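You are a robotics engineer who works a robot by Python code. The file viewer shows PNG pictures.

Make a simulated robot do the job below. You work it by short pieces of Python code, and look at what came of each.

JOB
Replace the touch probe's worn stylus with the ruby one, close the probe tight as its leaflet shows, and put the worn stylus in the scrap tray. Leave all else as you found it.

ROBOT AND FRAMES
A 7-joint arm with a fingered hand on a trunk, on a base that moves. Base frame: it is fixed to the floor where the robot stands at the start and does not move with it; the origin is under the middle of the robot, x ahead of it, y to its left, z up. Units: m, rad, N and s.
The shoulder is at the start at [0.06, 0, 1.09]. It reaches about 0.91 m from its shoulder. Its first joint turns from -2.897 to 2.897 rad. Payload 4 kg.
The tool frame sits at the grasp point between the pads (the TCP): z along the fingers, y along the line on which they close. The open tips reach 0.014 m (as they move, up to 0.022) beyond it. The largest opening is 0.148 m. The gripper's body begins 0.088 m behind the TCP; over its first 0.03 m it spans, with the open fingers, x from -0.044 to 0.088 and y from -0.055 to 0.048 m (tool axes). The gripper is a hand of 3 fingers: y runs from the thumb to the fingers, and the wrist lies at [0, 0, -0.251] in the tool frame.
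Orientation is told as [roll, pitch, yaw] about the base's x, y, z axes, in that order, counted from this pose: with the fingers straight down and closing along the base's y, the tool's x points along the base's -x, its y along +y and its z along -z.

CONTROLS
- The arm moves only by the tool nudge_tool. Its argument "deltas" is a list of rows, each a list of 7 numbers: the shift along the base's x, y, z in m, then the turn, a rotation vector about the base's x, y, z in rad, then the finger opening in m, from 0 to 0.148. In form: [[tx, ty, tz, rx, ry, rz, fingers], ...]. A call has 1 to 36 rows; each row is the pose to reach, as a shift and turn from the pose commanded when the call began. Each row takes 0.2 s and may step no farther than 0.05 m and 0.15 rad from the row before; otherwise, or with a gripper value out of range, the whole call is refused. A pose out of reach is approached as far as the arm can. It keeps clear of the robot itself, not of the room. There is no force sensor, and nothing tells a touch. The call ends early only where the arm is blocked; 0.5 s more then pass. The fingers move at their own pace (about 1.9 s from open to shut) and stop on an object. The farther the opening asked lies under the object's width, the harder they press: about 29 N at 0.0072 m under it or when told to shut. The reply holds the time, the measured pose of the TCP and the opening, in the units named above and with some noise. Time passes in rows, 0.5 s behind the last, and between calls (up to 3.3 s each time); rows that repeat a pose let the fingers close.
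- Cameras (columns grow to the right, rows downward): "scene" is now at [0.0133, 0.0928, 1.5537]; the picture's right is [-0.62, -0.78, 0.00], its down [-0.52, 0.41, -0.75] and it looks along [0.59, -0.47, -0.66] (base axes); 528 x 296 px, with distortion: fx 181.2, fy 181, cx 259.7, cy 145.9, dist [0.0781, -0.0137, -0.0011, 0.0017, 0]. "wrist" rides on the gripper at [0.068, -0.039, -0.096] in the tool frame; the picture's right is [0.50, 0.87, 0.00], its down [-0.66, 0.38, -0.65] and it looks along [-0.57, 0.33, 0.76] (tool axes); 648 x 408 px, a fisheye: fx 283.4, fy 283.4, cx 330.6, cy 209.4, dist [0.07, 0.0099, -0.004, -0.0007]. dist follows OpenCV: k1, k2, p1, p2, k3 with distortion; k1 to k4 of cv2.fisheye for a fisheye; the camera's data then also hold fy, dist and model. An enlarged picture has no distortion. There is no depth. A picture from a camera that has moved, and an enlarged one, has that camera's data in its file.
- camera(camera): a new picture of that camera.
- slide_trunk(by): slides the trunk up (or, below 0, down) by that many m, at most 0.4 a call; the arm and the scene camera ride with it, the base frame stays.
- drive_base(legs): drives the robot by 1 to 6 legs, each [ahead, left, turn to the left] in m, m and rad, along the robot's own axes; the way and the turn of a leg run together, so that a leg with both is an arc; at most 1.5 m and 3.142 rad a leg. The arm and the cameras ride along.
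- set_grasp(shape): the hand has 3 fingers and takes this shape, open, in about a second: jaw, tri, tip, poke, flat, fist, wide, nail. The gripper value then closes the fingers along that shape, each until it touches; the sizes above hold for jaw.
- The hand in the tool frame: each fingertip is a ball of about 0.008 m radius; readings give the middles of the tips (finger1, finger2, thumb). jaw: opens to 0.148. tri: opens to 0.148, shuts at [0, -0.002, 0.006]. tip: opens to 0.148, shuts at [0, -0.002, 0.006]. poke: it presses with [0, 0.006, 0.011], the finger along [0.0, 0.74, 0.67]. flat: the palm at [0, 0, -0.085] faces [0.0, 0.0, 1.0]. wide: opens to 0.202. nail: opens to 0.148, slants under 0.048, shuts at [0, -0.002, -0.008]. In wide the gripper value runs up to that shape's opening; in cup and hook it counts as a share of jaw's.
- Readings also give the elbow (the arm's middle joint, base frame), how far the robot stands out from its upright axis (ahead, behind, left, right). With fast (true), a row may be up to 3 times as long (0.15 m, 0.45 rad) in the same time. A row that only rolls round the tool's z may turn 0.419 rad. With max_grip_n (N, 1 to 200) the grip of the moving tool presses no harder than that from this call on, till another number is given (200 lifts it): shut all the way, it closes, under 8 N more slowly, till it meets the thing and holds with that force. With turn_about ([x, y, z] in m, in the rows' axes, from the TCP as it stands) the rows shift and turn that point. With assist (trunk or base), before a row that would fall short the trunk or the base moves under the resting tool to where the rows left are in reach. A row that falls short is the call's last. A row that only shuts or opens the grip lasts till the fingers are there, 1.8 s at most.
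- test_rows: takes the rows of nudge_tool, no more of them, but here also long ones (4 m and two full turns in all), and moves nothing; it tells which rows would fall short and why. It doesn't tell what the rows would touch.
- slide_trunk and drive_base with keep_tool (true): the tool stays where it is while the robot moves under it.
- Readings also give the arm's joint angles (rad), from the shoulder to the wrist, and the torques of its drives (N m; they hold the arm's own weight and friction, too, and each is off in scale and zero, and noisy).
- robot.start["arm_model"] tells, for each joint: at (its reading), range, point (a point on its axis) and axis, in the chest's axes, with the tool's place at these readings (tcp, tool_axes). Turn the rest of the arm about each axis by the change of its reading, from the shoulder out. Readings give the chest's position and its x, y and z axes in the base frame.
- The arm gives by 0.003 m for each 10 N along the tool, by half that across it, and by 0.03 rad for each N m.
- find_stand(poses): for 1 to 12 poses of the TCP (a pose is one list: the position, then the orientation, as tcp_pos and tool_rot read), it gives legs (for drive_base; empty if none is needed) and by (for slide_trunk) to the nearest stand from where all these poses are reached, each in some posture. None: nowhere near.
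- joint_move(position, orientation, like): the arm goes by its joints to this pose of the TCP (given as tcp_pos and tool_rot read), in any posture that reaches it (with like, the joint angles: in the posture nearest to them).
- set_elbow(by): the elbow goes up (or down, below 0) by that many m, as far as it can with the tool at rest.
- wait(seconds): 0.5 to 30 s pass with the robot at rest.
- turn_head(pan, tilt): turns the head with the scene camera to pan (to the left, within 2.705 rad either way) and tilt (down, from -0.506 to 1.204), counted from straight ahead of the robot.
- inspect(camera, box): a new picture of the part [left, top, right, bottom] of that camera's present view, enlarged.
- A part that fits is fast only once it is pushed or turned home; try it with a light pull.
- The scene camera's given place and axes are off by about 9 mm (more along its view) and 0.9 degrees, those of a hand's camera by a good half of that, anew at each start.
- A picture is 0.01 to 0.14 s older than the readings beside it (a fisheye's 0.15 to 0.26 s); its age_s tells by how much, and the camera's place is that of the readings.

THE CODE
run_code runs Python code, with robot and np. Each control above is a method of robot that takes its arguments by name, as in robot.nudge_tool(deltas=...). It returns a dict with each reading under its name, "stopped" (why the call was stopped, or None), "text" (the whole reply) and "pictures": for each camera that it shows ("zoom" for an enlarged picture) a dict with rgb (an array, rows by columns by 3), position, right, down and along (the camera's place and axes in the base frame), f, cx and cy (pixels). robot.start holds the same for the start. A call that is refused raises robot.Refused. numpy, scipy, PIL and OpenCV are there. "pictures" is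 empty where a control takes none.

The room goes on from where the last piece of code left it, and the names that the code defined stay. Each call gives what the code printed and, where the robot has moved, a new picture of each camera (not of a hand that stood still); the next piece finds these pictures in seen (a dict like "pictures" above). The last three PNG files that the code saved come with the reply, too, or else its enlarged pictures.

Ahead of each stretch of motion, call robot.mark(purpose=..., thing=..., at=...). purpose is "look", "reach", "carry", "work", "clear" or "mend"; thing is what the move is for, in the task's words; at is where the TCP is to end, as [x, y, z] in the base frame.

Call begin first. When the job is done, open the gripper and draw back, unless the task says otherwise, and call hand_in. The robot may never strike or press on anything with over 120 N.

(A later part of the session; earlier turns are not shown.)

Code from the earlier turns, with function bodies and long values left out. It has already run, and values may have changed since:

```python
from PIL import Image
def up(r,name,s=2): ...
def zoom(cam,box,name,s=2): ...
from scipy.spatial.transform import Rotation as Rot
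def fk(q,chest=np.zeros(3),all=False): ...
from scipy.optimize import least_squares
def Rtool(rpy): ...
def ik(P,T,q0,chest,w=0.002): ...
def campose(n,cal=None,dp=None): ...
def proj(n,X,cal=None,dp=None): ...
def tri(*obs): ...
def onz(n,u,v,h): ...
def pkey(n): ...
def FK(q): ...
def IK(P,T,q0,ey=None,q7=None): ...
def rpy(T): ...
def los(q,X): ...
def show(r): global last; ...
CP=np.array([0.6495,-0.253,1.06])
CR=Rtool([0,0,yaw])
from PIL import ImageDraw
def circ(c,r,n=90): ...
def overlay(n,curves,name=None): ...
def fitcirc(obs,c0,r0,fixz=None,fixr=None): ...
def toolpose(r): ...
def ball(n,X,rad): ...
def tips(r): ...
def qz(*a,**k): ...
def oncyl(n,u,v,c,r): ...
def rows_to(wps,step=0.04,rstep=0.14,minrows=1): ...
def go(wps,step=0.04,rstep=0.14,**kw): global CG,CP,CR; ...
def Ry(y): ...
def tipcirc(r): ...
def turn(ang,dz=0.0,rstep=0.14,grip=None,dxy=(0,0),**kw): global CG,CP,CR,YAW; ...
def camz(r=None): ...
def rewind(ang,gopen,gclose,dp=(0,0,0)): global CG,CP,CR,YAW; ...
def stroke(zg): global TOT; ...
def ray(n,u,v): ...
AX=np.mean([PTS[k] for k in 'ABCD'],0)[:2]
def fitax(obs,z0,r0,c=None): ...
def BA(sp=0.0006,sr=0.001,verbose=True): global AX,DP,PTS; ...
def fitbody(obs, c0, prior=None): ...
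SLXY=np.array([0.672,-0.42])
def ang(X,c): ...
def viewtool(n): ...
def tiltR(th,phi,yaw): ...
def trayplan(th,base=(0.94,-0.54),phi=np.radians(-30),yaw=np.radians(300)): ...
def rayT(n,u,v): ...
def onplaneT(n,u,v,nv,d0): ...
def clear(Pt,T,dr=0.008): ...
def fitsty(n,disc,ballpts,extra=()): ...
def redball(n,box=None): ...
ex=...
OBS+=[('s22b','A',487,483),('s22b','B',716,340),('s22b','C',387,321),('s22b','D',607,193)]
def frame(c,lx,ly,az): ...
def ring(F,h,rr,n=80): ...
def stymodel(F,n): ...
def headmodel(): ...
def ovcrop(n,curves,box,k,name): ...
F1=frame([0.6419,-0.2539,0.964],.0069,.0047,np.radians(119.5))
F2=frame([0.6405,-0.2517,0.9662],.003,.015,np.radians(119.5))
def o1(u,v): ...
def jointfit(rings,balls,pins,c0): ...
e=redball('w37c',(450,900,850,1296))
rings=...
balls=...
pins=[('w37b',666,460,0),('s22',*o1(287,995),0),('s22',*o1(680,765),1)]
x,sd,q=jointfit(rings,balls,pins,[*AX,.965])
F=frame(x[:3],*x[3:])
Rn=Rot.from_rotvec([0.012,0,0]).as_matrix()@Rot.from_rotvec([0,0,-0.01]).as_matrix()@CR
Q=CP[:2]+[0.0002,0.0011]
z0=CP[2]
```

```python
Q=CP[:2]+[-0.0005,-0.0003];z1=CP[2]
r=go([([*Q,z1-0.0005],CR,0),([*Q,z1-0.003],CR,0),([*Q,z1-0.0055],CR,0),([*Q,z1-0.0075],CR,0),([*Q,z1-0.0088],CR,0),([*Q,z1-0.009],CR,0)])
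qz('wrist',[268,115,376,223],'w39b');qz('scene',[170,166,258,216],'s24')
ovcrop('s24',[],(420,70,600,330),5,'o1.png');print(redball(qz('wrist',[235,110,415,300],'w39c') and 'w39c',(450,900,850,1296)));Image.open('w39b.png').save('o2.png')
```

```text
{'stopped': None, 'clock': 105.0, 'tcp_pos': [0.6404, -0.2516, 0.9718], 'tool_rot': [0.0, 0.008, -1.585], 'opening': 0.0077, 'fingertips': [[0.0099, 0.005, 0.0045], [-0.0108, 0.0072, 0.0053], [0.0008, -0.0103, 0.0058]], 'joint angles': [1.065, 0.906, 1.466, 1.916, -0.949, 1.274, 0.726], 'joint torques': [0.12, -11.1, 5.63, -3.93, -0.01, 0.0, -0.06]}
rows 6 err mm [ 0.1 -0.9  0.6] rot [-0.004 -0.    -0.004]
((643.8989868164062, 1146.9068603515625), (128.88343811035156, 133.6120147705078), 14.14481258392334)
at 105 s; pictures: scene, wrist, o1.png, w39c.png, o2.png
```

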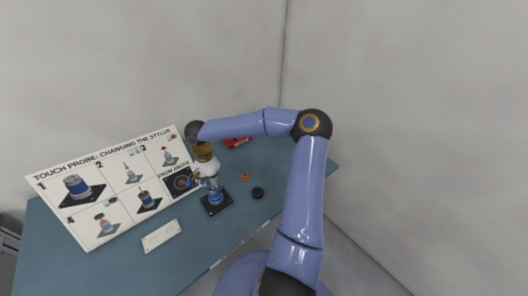

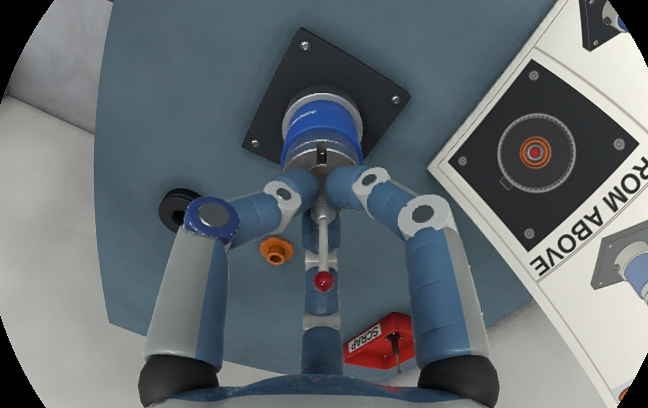

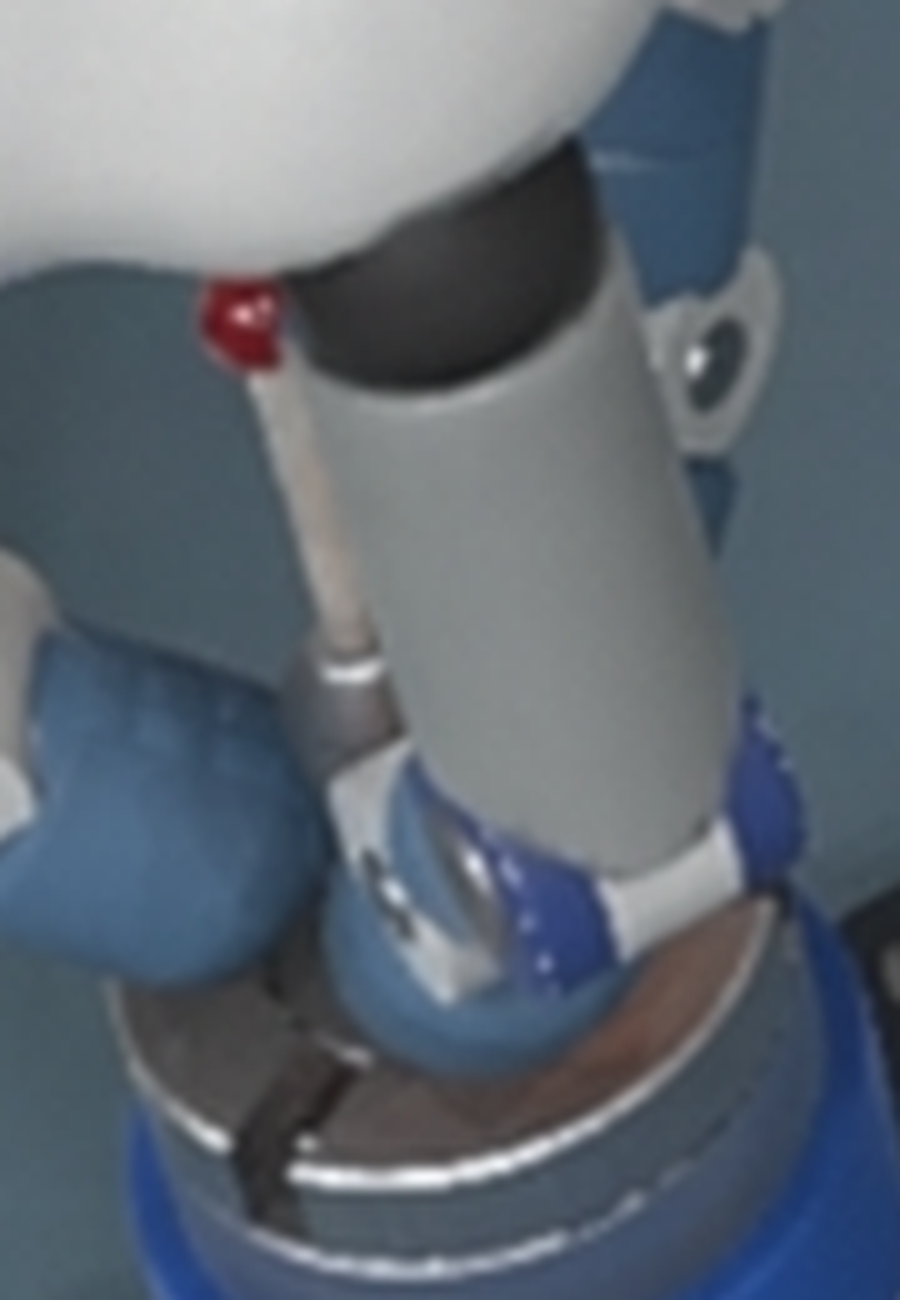

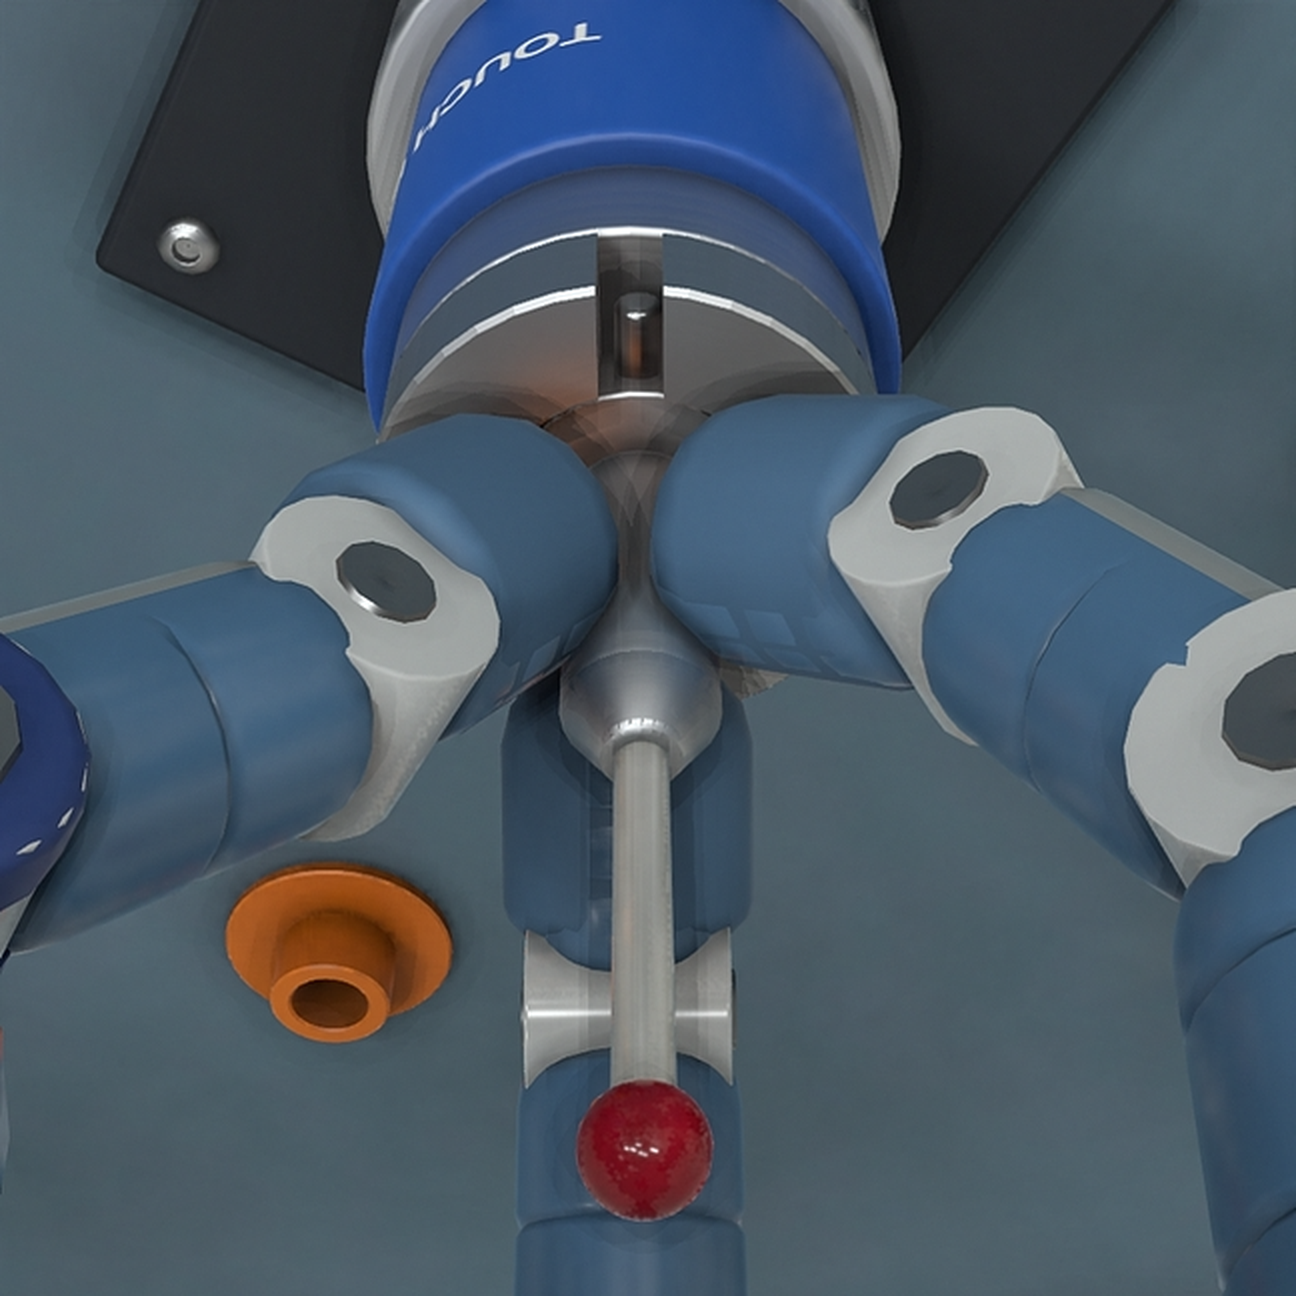

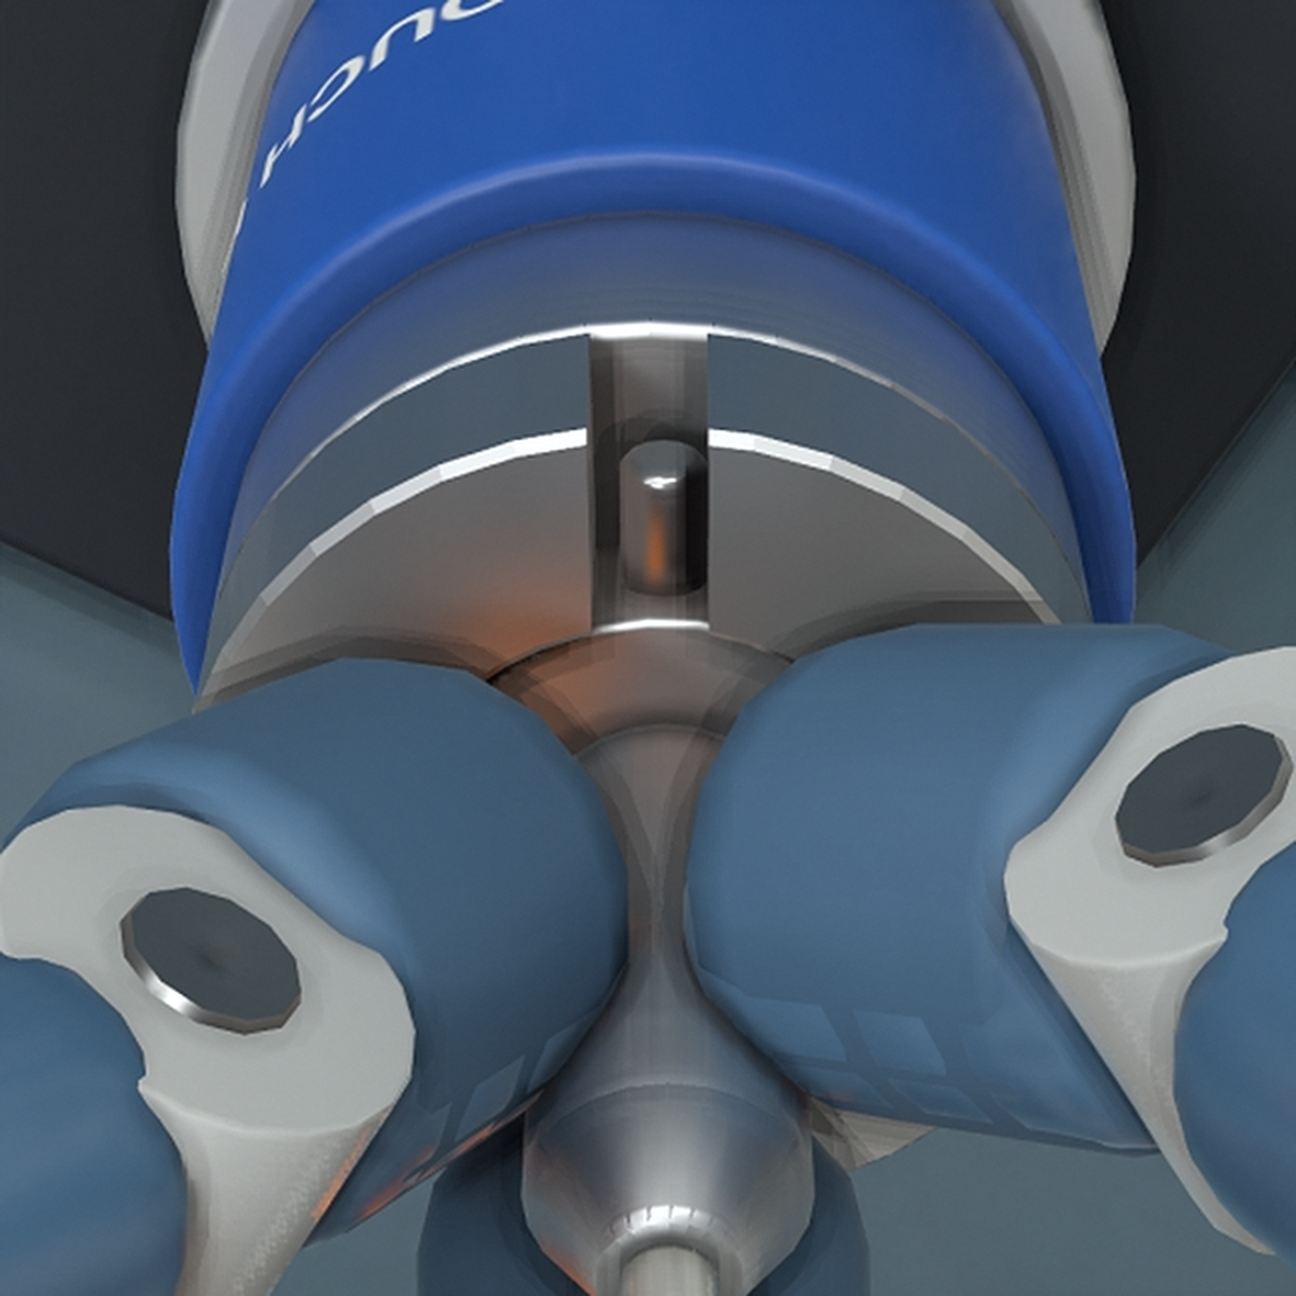

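```python
OBS+=[('w39c','B',189,245)];BA(verbose=False)
sl,_=fitcirc([('w39c',270,1000),('w39c',391,1006),('w39c',333,965),('w39c',330,1042)],[*SLXY,.8654],.0104,fixz=.8654);print(sl)
sl2,_=fitcirc([('s22b',837,66),('s22b',940,58),('s22b',888,101)],[*SLXY,.8524],.0204,fixz=.8524,fixr=.0204);print(sl2)
SL=(sl[:2]+sl2[:2])/2
robot.mark(purpose='clear',thing='ruby stylus',at=[*CP[:2].round(4),1.04])
a=CP[:2].copy();z=CP[2]
r=go([([*a,z+0.0008],CR,0),([*a,z+0.0008],CR,0.03),([*a,0.99],CR,0.031),([*a,1.02],CR,0.031),([*a,1.04],CR,0.031)])
qz('wrist',[245,35,405,195],'w40');qz('scene',[170,166,258,216],'s25')
robot.mark(purpose='reach',thing='orange sleeve',at=[*SL.round(4),0.8715])
R1=Ry(np.radians(275));YAW=np.radians(275)
r=go([([*(a+(SL-a)*0.2),1.045],CR,0.031),([*(a+(SL-a)*0.65),1.015],R1,0.031),([*(a+(SL-a)*0.95),0.95],R1,0.031),([*SL,0.905],R1,0.031),([*SL,0.885],R1,0.031),([*SL,0.8825],R1,0.031),([*SL,0.882],R1,0.031)])
qz('wrist',[235,110,415,290],'w41');qz('scene',[170,166,258,216],'s26')
for n in ('w40','s26'):Image.open(n+'.png').save('v_'+n+'.png')
Image.open('w41.png').save('v_w41.png')
```

```text
[ 0.6721 -0.4201  0.8654  0.0105]
[ 0.6715 -0.4218  0.8524  0.0204]
{'stopped': None, 'clock': 107.5, 'tcp_pos': [0.6412, -0.2496, 1.04], 'tool_rot': [0.0, 0.01, -1.585], 'opening': 0.031, 'fingertips': [[0.0202, 0.011, 0.0058], [-0.0203, 0.0111, 0.0059], [-0.0002, -0.0232, 0.006]], 'joint angles': [1.103, 0.824, 1.58, 1.815, -0.831, 1.405, 0.658], 'joint torques': [-0.54, -10.39, 5.87, -4.77, 0.06, 0.04, -0.06]}
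rows 5 err mm [0.9 1.1 0. ] rot [-0.002 -0.    -0.004]
{'stopped': None, 'clock': 110.2, 'tcp_pos': [0.673, -0.4211, 0.8806], 'tool_rot': [-0.002, 0.004, -1.484], 'opening': 0.031, 'fingertips': [[0.0202, 0.011, 0.0058], [-0.0203, 0.0111, 0.0059], [-0.0002, -0.0232, 0.006]], 'joint angles': [1.199, 1.171, 1.297, 1.684, -1.182, 1.274, 0.278], 'joint torques': [-0.39, -15.14, 7.11, -2.95, -0.02, -0.11, 0.01]}
rows 12 err mm [ 1.2 -0.1 -1.4] rot [ 0.004  0.002 -0.   ]
at 110 s; pictures: scene, wrist, v_w40.png, v_s26.png, v_w41.png
```

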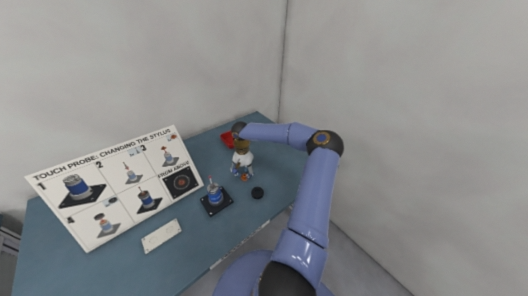

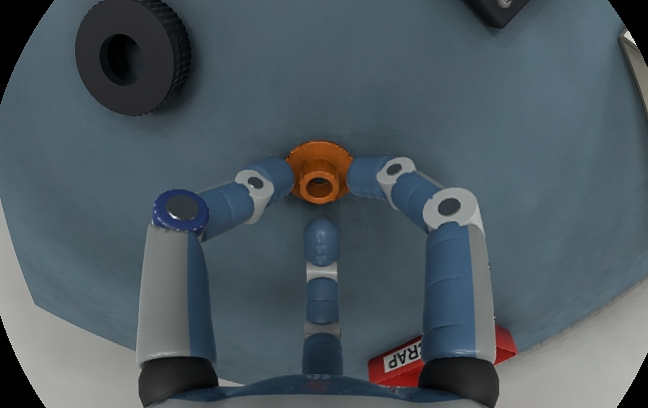

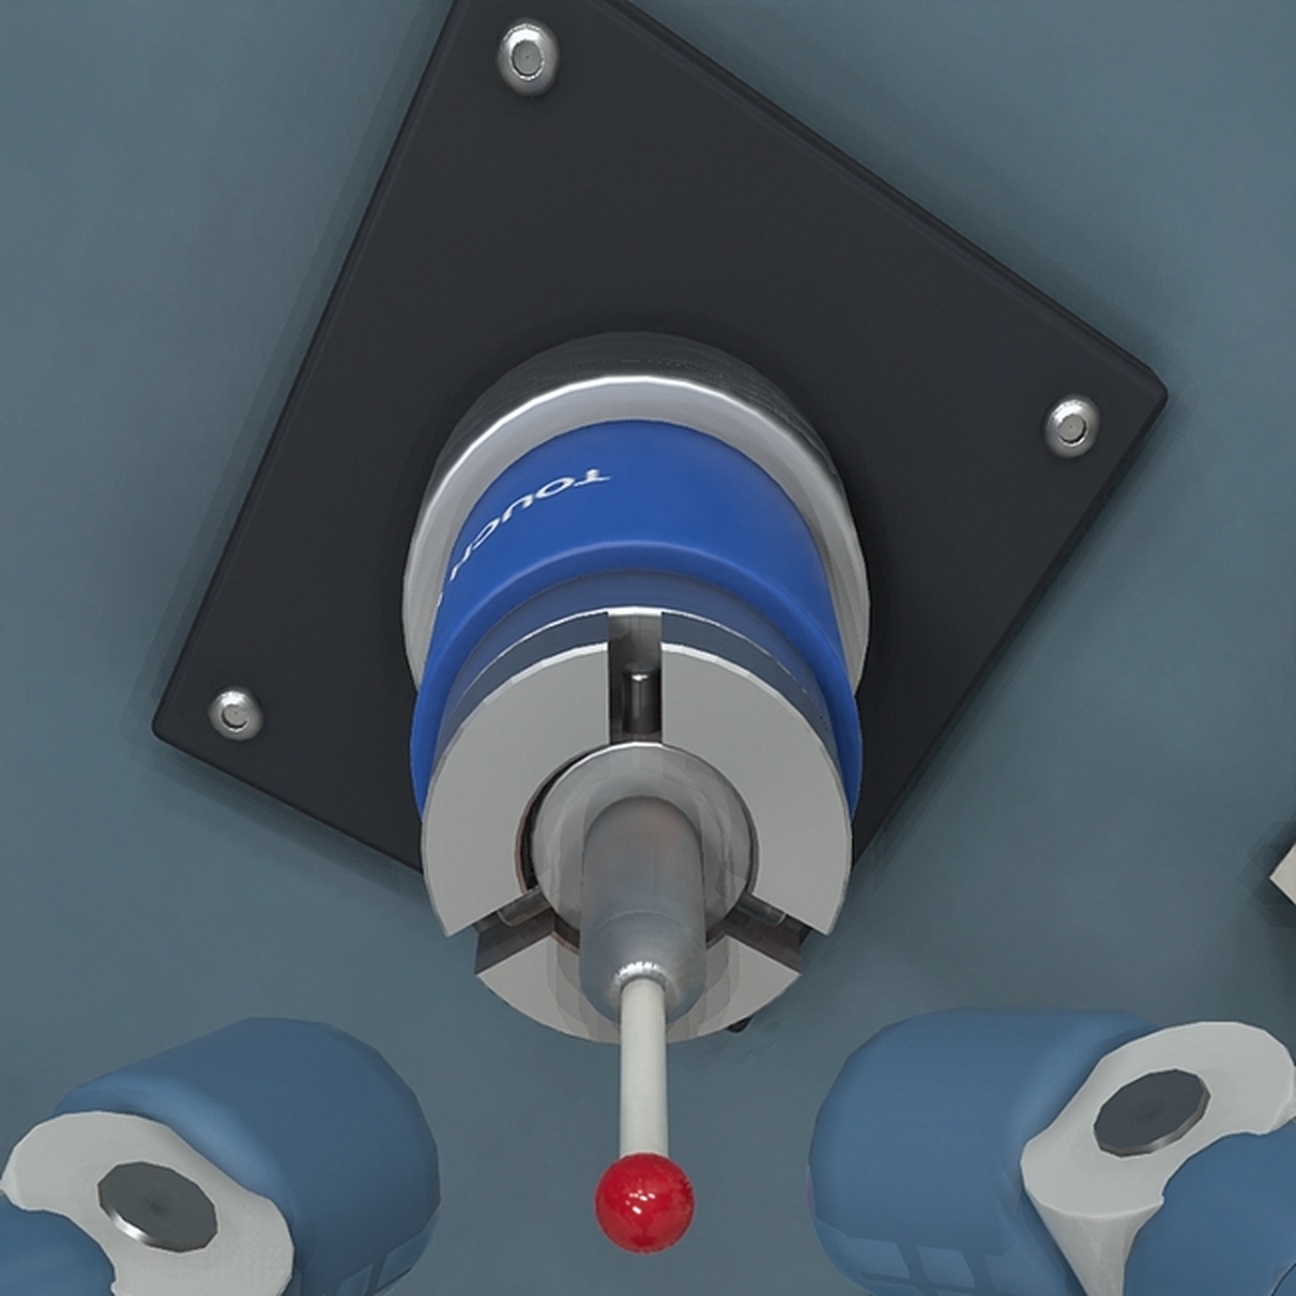

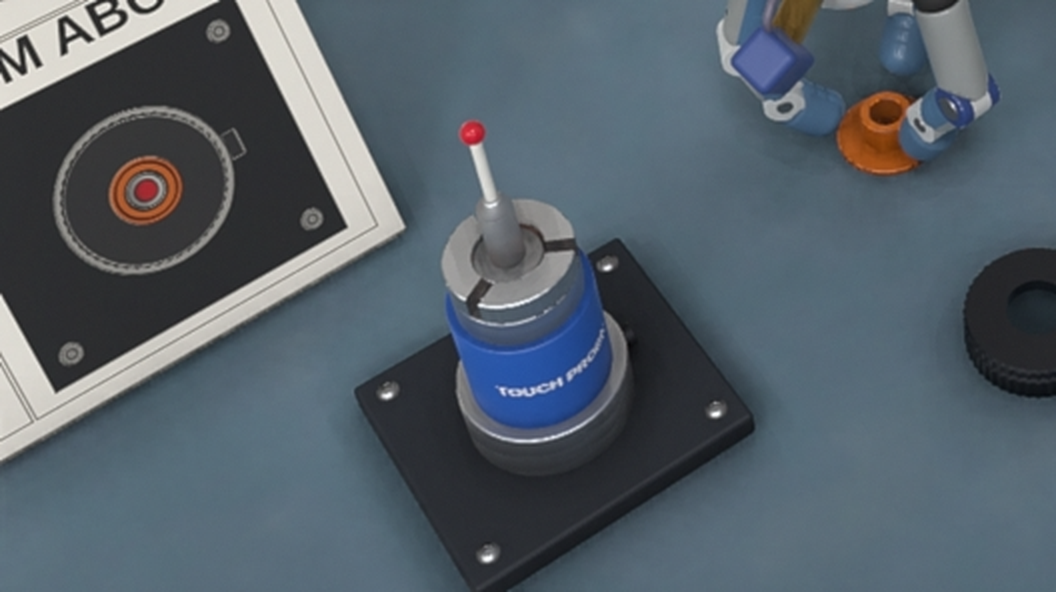

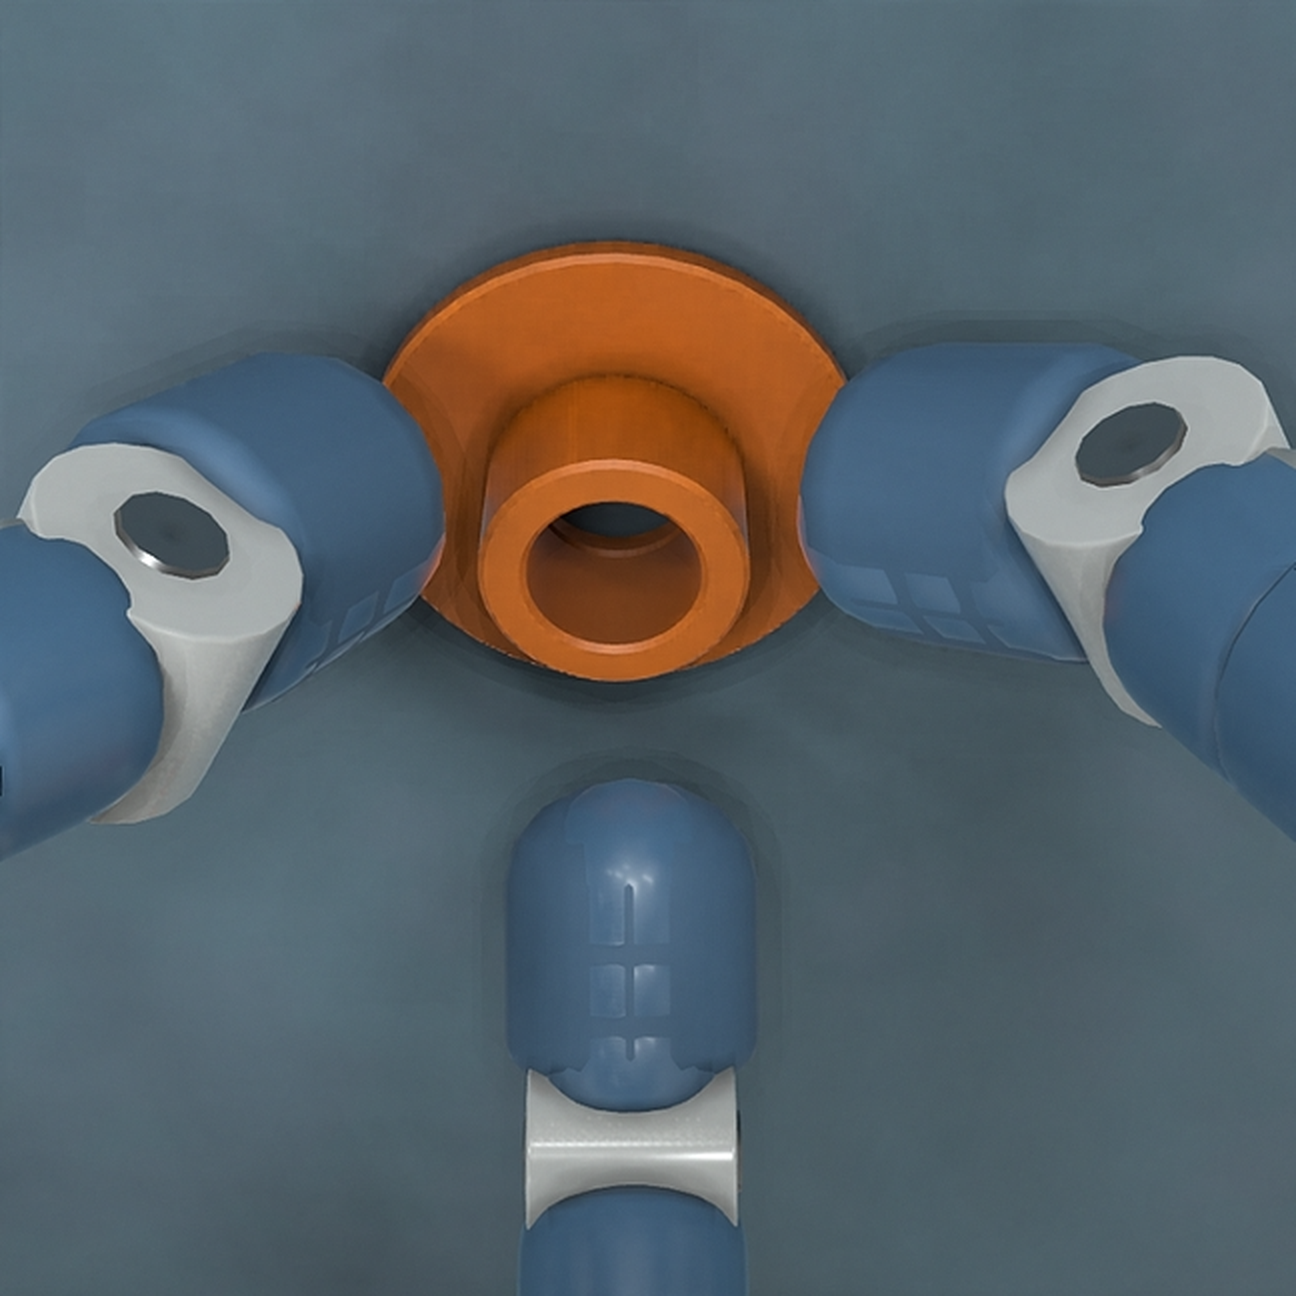

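```python
def fitbodyT(obs,c0,tilt=True):
    def res(x):
        a=np.array([x[3],x[4],-1]);a/=np.linalg.norm(a);o=[]
        for n,u,v,h,rr in obs:
            p,d=rayT(n,u,v);c=x[:3]+a*h;X=p+d*((c-p)@a)/(d@a);o.append(np.linalg.norm(X-c)-rr)
        return np.r_[np.array(o)/0.0001,x[3:]/(0.2 if tilt else 0.002)]
    s=least_squares(res,np.r_[c0,0,0],x_scale=[.001]*3+[.02]*2)
    return s.x.round(4),np.sqrt(np.diag(np.linalg.inv(s.jac.T@s.jac))).round(4),np.round(np.std(s.fun),2)
f=fitbodyT([('w41',615,254,0,.0204),('w41',392,380,0,.0204),('w41',840,380,0,.0204),('w41',425,600,0,.0204),('w41',815,597,0,.0204),('w41',520,659,0,.0204),('w41',720,657,0,.0204),
('w41',614,460,.013,.0104),('w41',479,575,.013,.0104),('w41',750,575,.013,.0104),('w41',614,681,.013,.0104)],[0,0,.03],False);print(f)
print('ruby ball',tri(('w40',644,1202),('s26',472,133)))
off=CR@np.r_[f[0][:2]-[-0.0003,0.0006],0];print(off)
G=CP[:2]+off[:2];zg=CP[2]-(f[0][2]-0.0192);print(G,zg)
```

```text
(array([-0.0009, -0.0005,  0.0303,  0.0017, -0.0003]), array([0.0002, 0.0001, 0.0002, 0.0018, 0.0018]), np.float64(1.26))
ruby ball (array([ 0.6413, -0.2518,  1.0142]), [0.0013, 0.0013])
[-0.00104352 -0.00069359  0.        ]
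[ 0.67075648 -0.42164359] 0.8709
at 110 s; pictures: none, as the robot has not moved
```

```python
r=go([([*G,0.875],CR,0.031),([*G,0.8713],CR,0.031),([*G,0.8713],CR,0.0),([*G,0.8713],CR,0.0)],max_grip_n=10);print(tipcirc(r))
qz('wrist',[235,110,415,290],'w42')
```

```text
{'stopped': None, 'clock': 112.3, 'tcp_pos': [0.6721, -0.4214, 0.8709], 'tool_rot': [0.0, 0.004, -1.484], 'opening': 0.0172, 'fingertips': [[0.0128, 0.0077, 0.0045], [-0.014, 0.0081, 0.0051], [-0.0003, -0.0152, 0.0043]], 'joint angles': [1.197, 1.182, 1.279, 1.691, -1.196, 1.255, 0.283], 'joint torques': [0.2, -15.06, 6.96, -3.01, 0.0, -0.02, -0.03]}
rows 4 err mm [ 1.3  0.2 -0.4] rot [ 0.004  0.    -0.   ]
('centre tool', array([-0.0007,  0.0002]), 'r', 0.0074, 'world', array([ 0.6724, -0.4221,  0.8663]))
at 112 s; pictures: scene, wrist, w42.png
```

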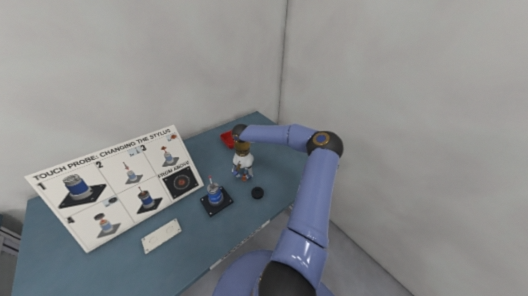

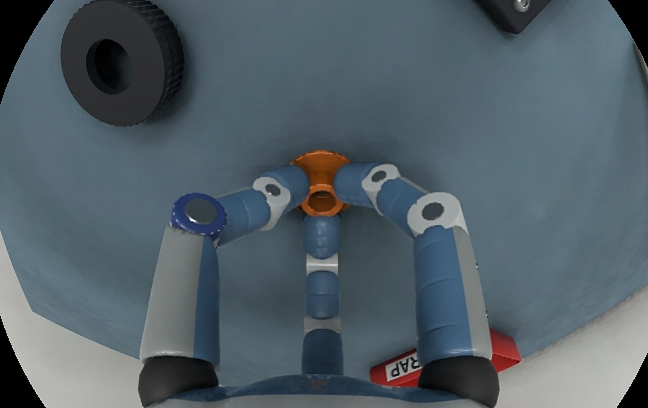

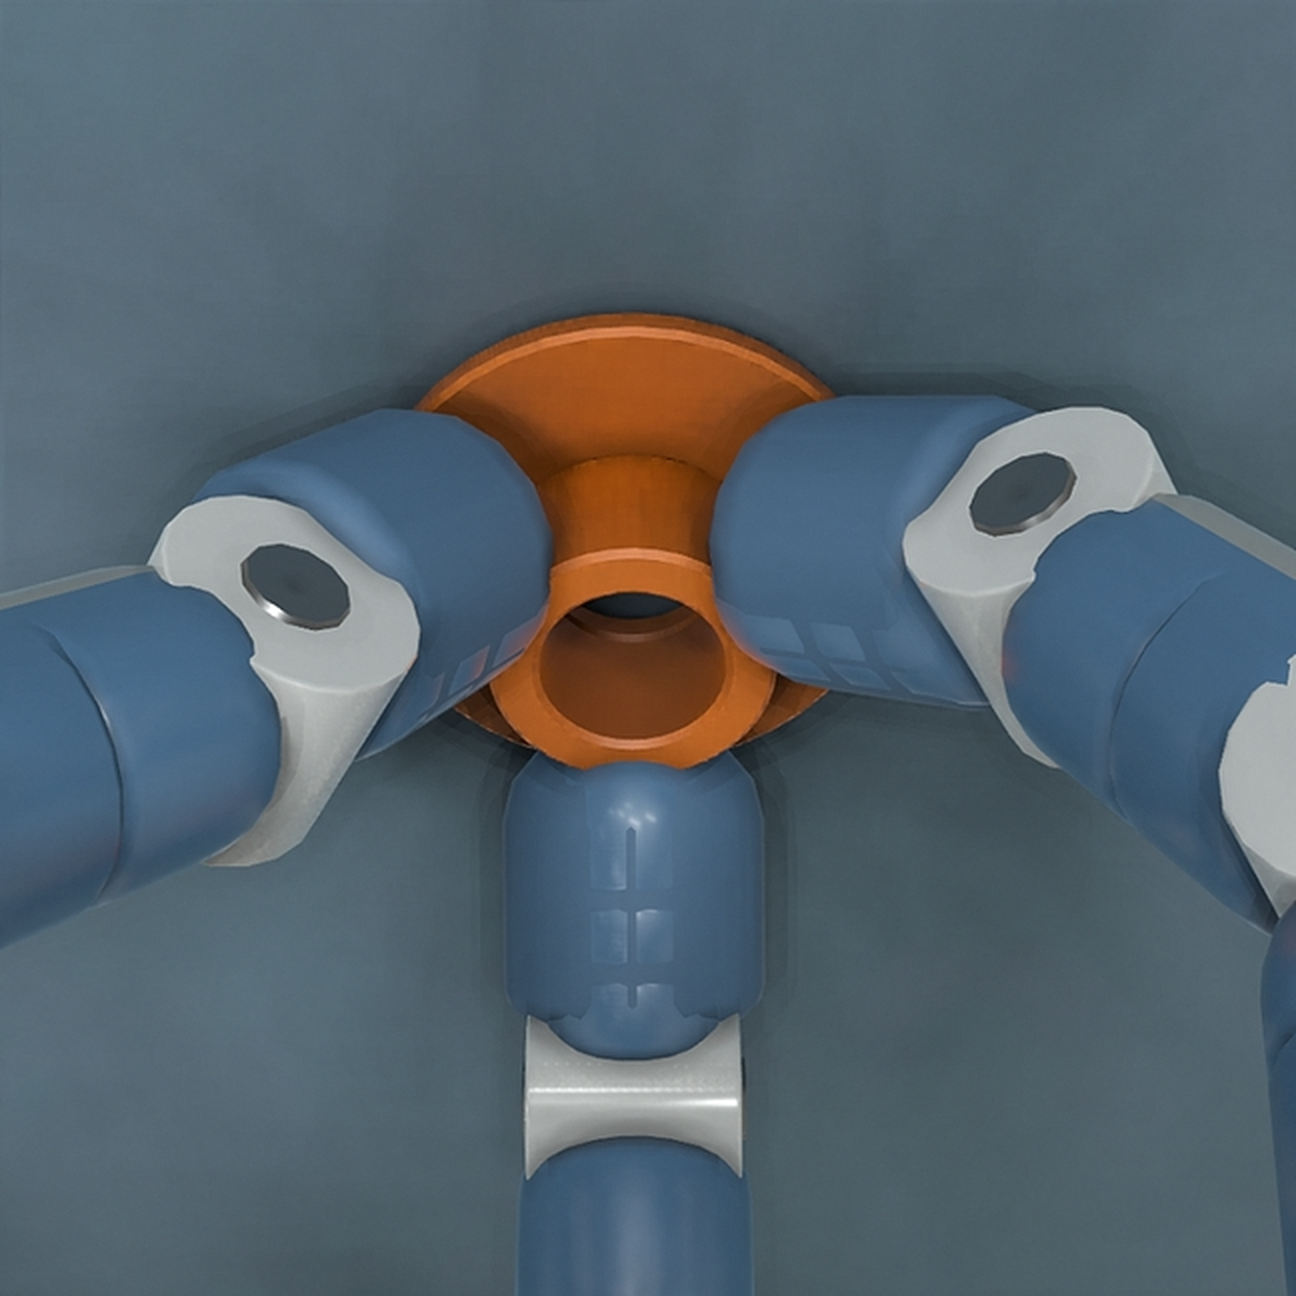

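```python
f=fitbodyT([('w42',625,327,0,.0204),('w42',432,405,0,.0204),('w42',820,395,0,.0204),('w42',460,711,0,.0204),('w42',825,692,0,.0204),('w42',525,746,0,.0204),('w42',745,744,0,.0204),
('w42',632,547,.013,.0104),('w42',492,685,.013,.0104),('w42',773,680,.013,.0104),('w42',570,767,.013,.0104),('w42',700,765,.013,.0104),('w42',632,454,0.0003,.0104)],[0,0,.02]);print(f)
c=f[0][:3];lean=CR@np.array([f[0][3],f[0][4],-1]);print('lean',lean)
Rs_=CR
off=Rs_@np.r_[c[0]+f[0][3]*0.005,c[1]+f[0][4]*0.005,0];Q=np.array([0.6416,-0.2515])-off[:2]+[0.0003,0.0005];print(Q)
robot.mark(purpose='carry',thing='orange sleeve',at=[*Q.round(4),0.971])
a=G
wp=[([*a,0.88],CR,0),([*a,0.91],CR,0),([*(a+(Q-a)*0.1),0.97],CR,0),([*(a+(Q-a)*0.42),1.035],CR,0),([*(a+(Q-a)*0.85),1.056],CR,0),([*Q,1.052],CR,0),([*Q,1.044],CR,0),([*Q,1.036],CR,0),([*Q,1.02],CR,0),([*Q,1.008],CR,0),([*Q,1.0055],CR,0),([*Q,1.005],CR,0)]
r=go(wp)
qz('wrist',[235,70,415,250],'w43');qz('scene',[170,166,258,216],'s27')
```

```text
(array([-0.0002,  0.0006,  0.0187,  0.0207,  0.0012]), array([0.0002, 0.0001, 0.0002, 0.0038, 0.0042]), np.float64(1.14))
lean [-6.08690237e-04  2.07258171e-02  1.00000000e+00]
[ 0.6412879  -0.25095668]
{'stopped': None, 'clock': 115.9, 'tcp_pos': [0.6398, -0.2506, 1.005], 'tool_rot': [0.0, 0.004, -1.484], 'opening': 0.0172, 'fingertips': [[0.014, 0.0073, 0.006], [-0.0132, 0.0072, 0.0047], [-0.0003, -0.0152, 0.0043]], 'joint angles': [1.082, 0.874, 1.529, 1.873, -0.901, 1.346, 0.604], 'joint torques': [0.12, -11.03, 6.62, -4.33, -0.02, -0.1, -0.09]}
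rows 16 err mm [-1.5  0.4  0. ] rot [ 0.004  0.    -0.   ]
at 116 s; pictures: scene, wrist, w43.png, s27.png
```

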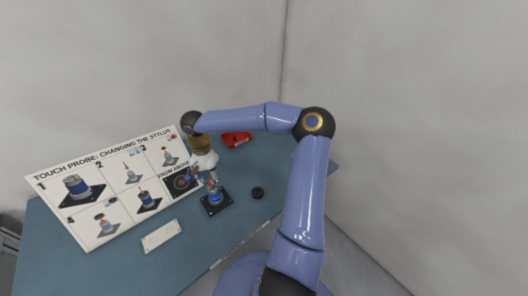

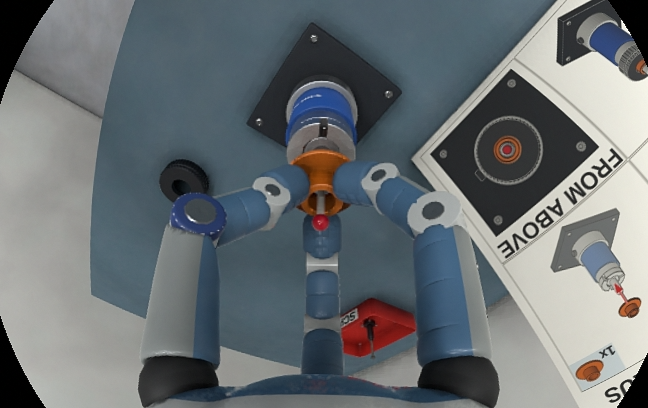

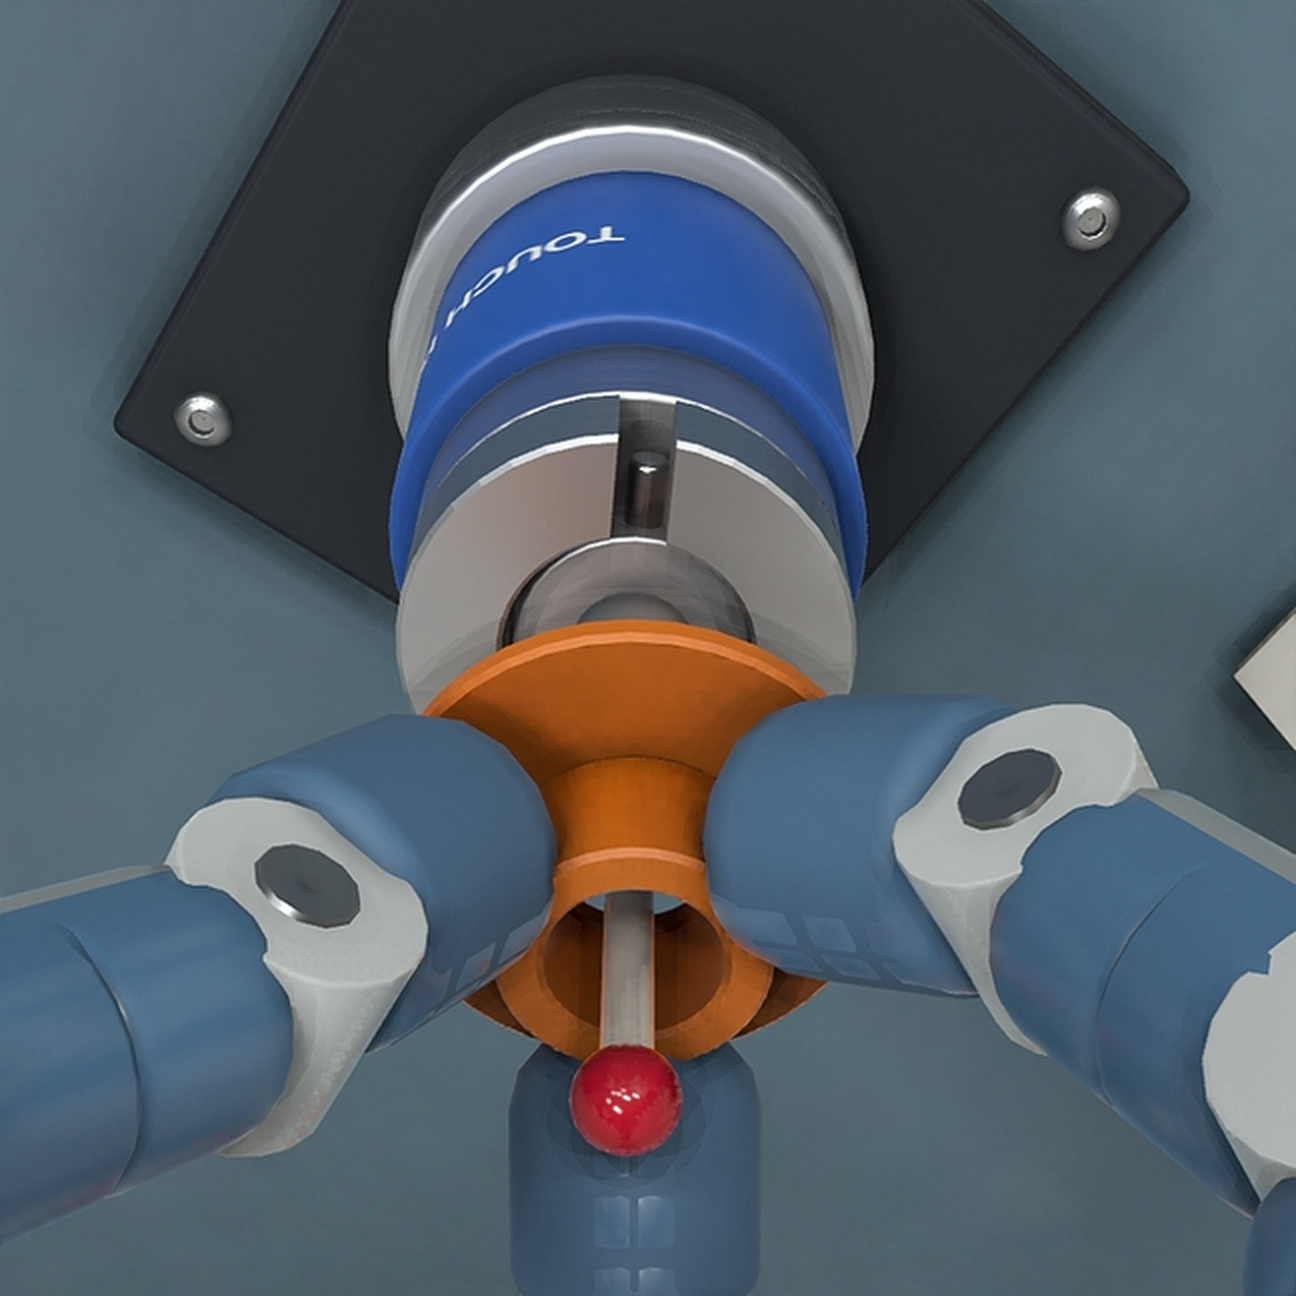

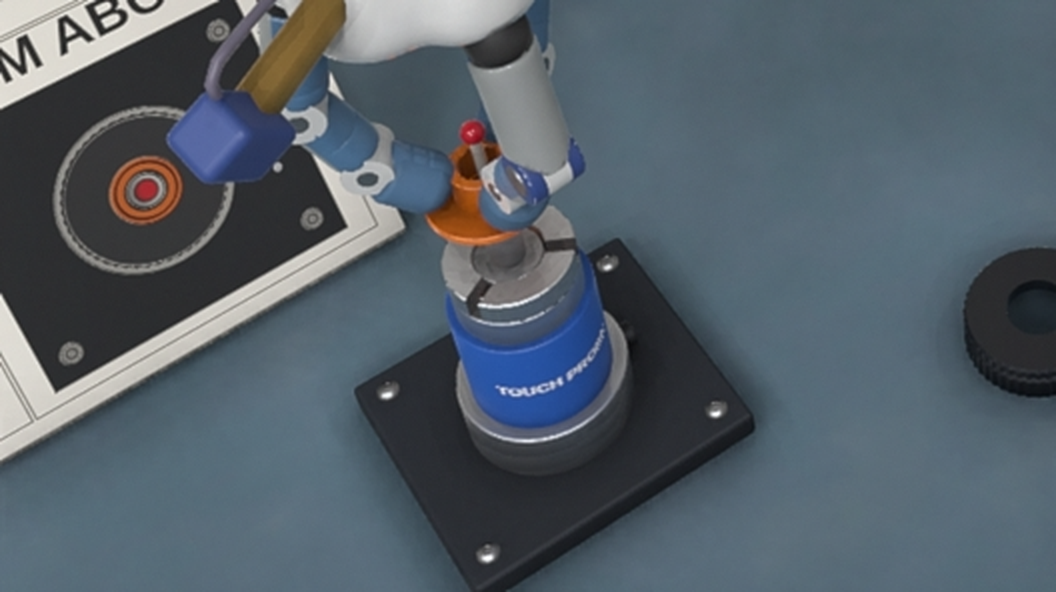

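```python
OBS+=[('w43','B',203,420),('w43','C',1090,218)];BA(verbose=False)
print('head',fitcirc([('w43',397,632),('w43',857,640),('w43',615,435),('w43',678,439)],[*AX,.95],.022,fixz=.9492))
print('disc',fitcirc([('w43',513,640),('w43',750,640),('w43',640,540),('w43',545,575)],[*AX,.95],.0112,fixz=.9485))
f=fitbody([('w43',625,632,0,.0204),('w43',434,709,0,.0204),('w43',818,697,0,.0204),('w43',467,1002,0,.0204),('w43',825,986,0,.0204),('w43',525,1036,0,.0204),('w43',748,1033,0,.0204),
('w43',632,848,.013,.0104),('w43',496,982,.013,.0104),('w43',773,978,.013,.0104),('w43',570,1057,.013,.0104),('w43',705,1055,.013,.0104),('w43',632,756,0.0003,.0104)],[*AX,.986]);print(f)
print(viewtool('w43')[0],CP, 'ball',tri(('w43',626,1100),('s27',472,133)))
```

```text
head (array([ 0.6416, -0.252 ,  0.9492,  0.022 ]), np.float64(4e-05))
disc (array([ 0.6418, -0.2516,  0.9485,  0.0114]), np.float64(6e-05))
(array([ 0.6409, -0.2494,  0.9869,  0.0017,  0.0017]), array([0.0001, 0.0002, 0.0002, 0.0041, 0.0037]), np.float64(1.09))
[ 0.64071763 -0.25029381  1.00449034] [ 0.6412879  -0.25095668  1.005     ] ball (array([ 0.6414, -0.2511,  1.0127]), [0.0001, 0.0001])
at 116 s; pictures: none, as the robot has not moved
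```

```python
Q=CP[:2]+[0.0004,-0.0014]
robot.mark(purpose='work',thing='orange sleeve',at=[*Q.round(4),0.9705])
r=go([([*Q,1.001],CR,0),([*Q,0.995],CR,0),([*Q,0.988],CR,0),([*Q,0.980],CR,0),([*Q,0.974],CR,0),([*Q,0.971],CR,0),([*Q,0.9703],CR,0)]);print(tipcirc(r))
qz('wrist',[235,110,415,290],'w44');qz('scene',[170,166,258,216],'s28')
```

```text
{'stopped': None, 'clock': 117.5, 'tcp_pos': [0.6429, -0.2516, 0.9708], 'tool_rot': [0.0, 0.005, -1.483], 'opening': 0.0176, 'fingertips': [[0.0139, 0.0074, 0.0056], [-0.0144, 0.0078, 0.0058], [-0.0003, -0.0152, 0.0043]], 'joint angles': [1.058, 0.913, 1.466, 1.911, -0.958, 1.283, 0.632], 'joint torques': [0.21, -10.75, 5.56, -4.23, -0.18, -0.01, -0.05]}
rows 7 err mm [1.2 0.8 0.5] rot [0.005 0.    0.001]
('centre tool', array([-0.0003,  0.0006]), 'r', 0.0078, 'world', array([ 0.6435, -0.2519,  0.9656]))
at 118 s; pictures: scene, wrist, w44.png, s28.png
```

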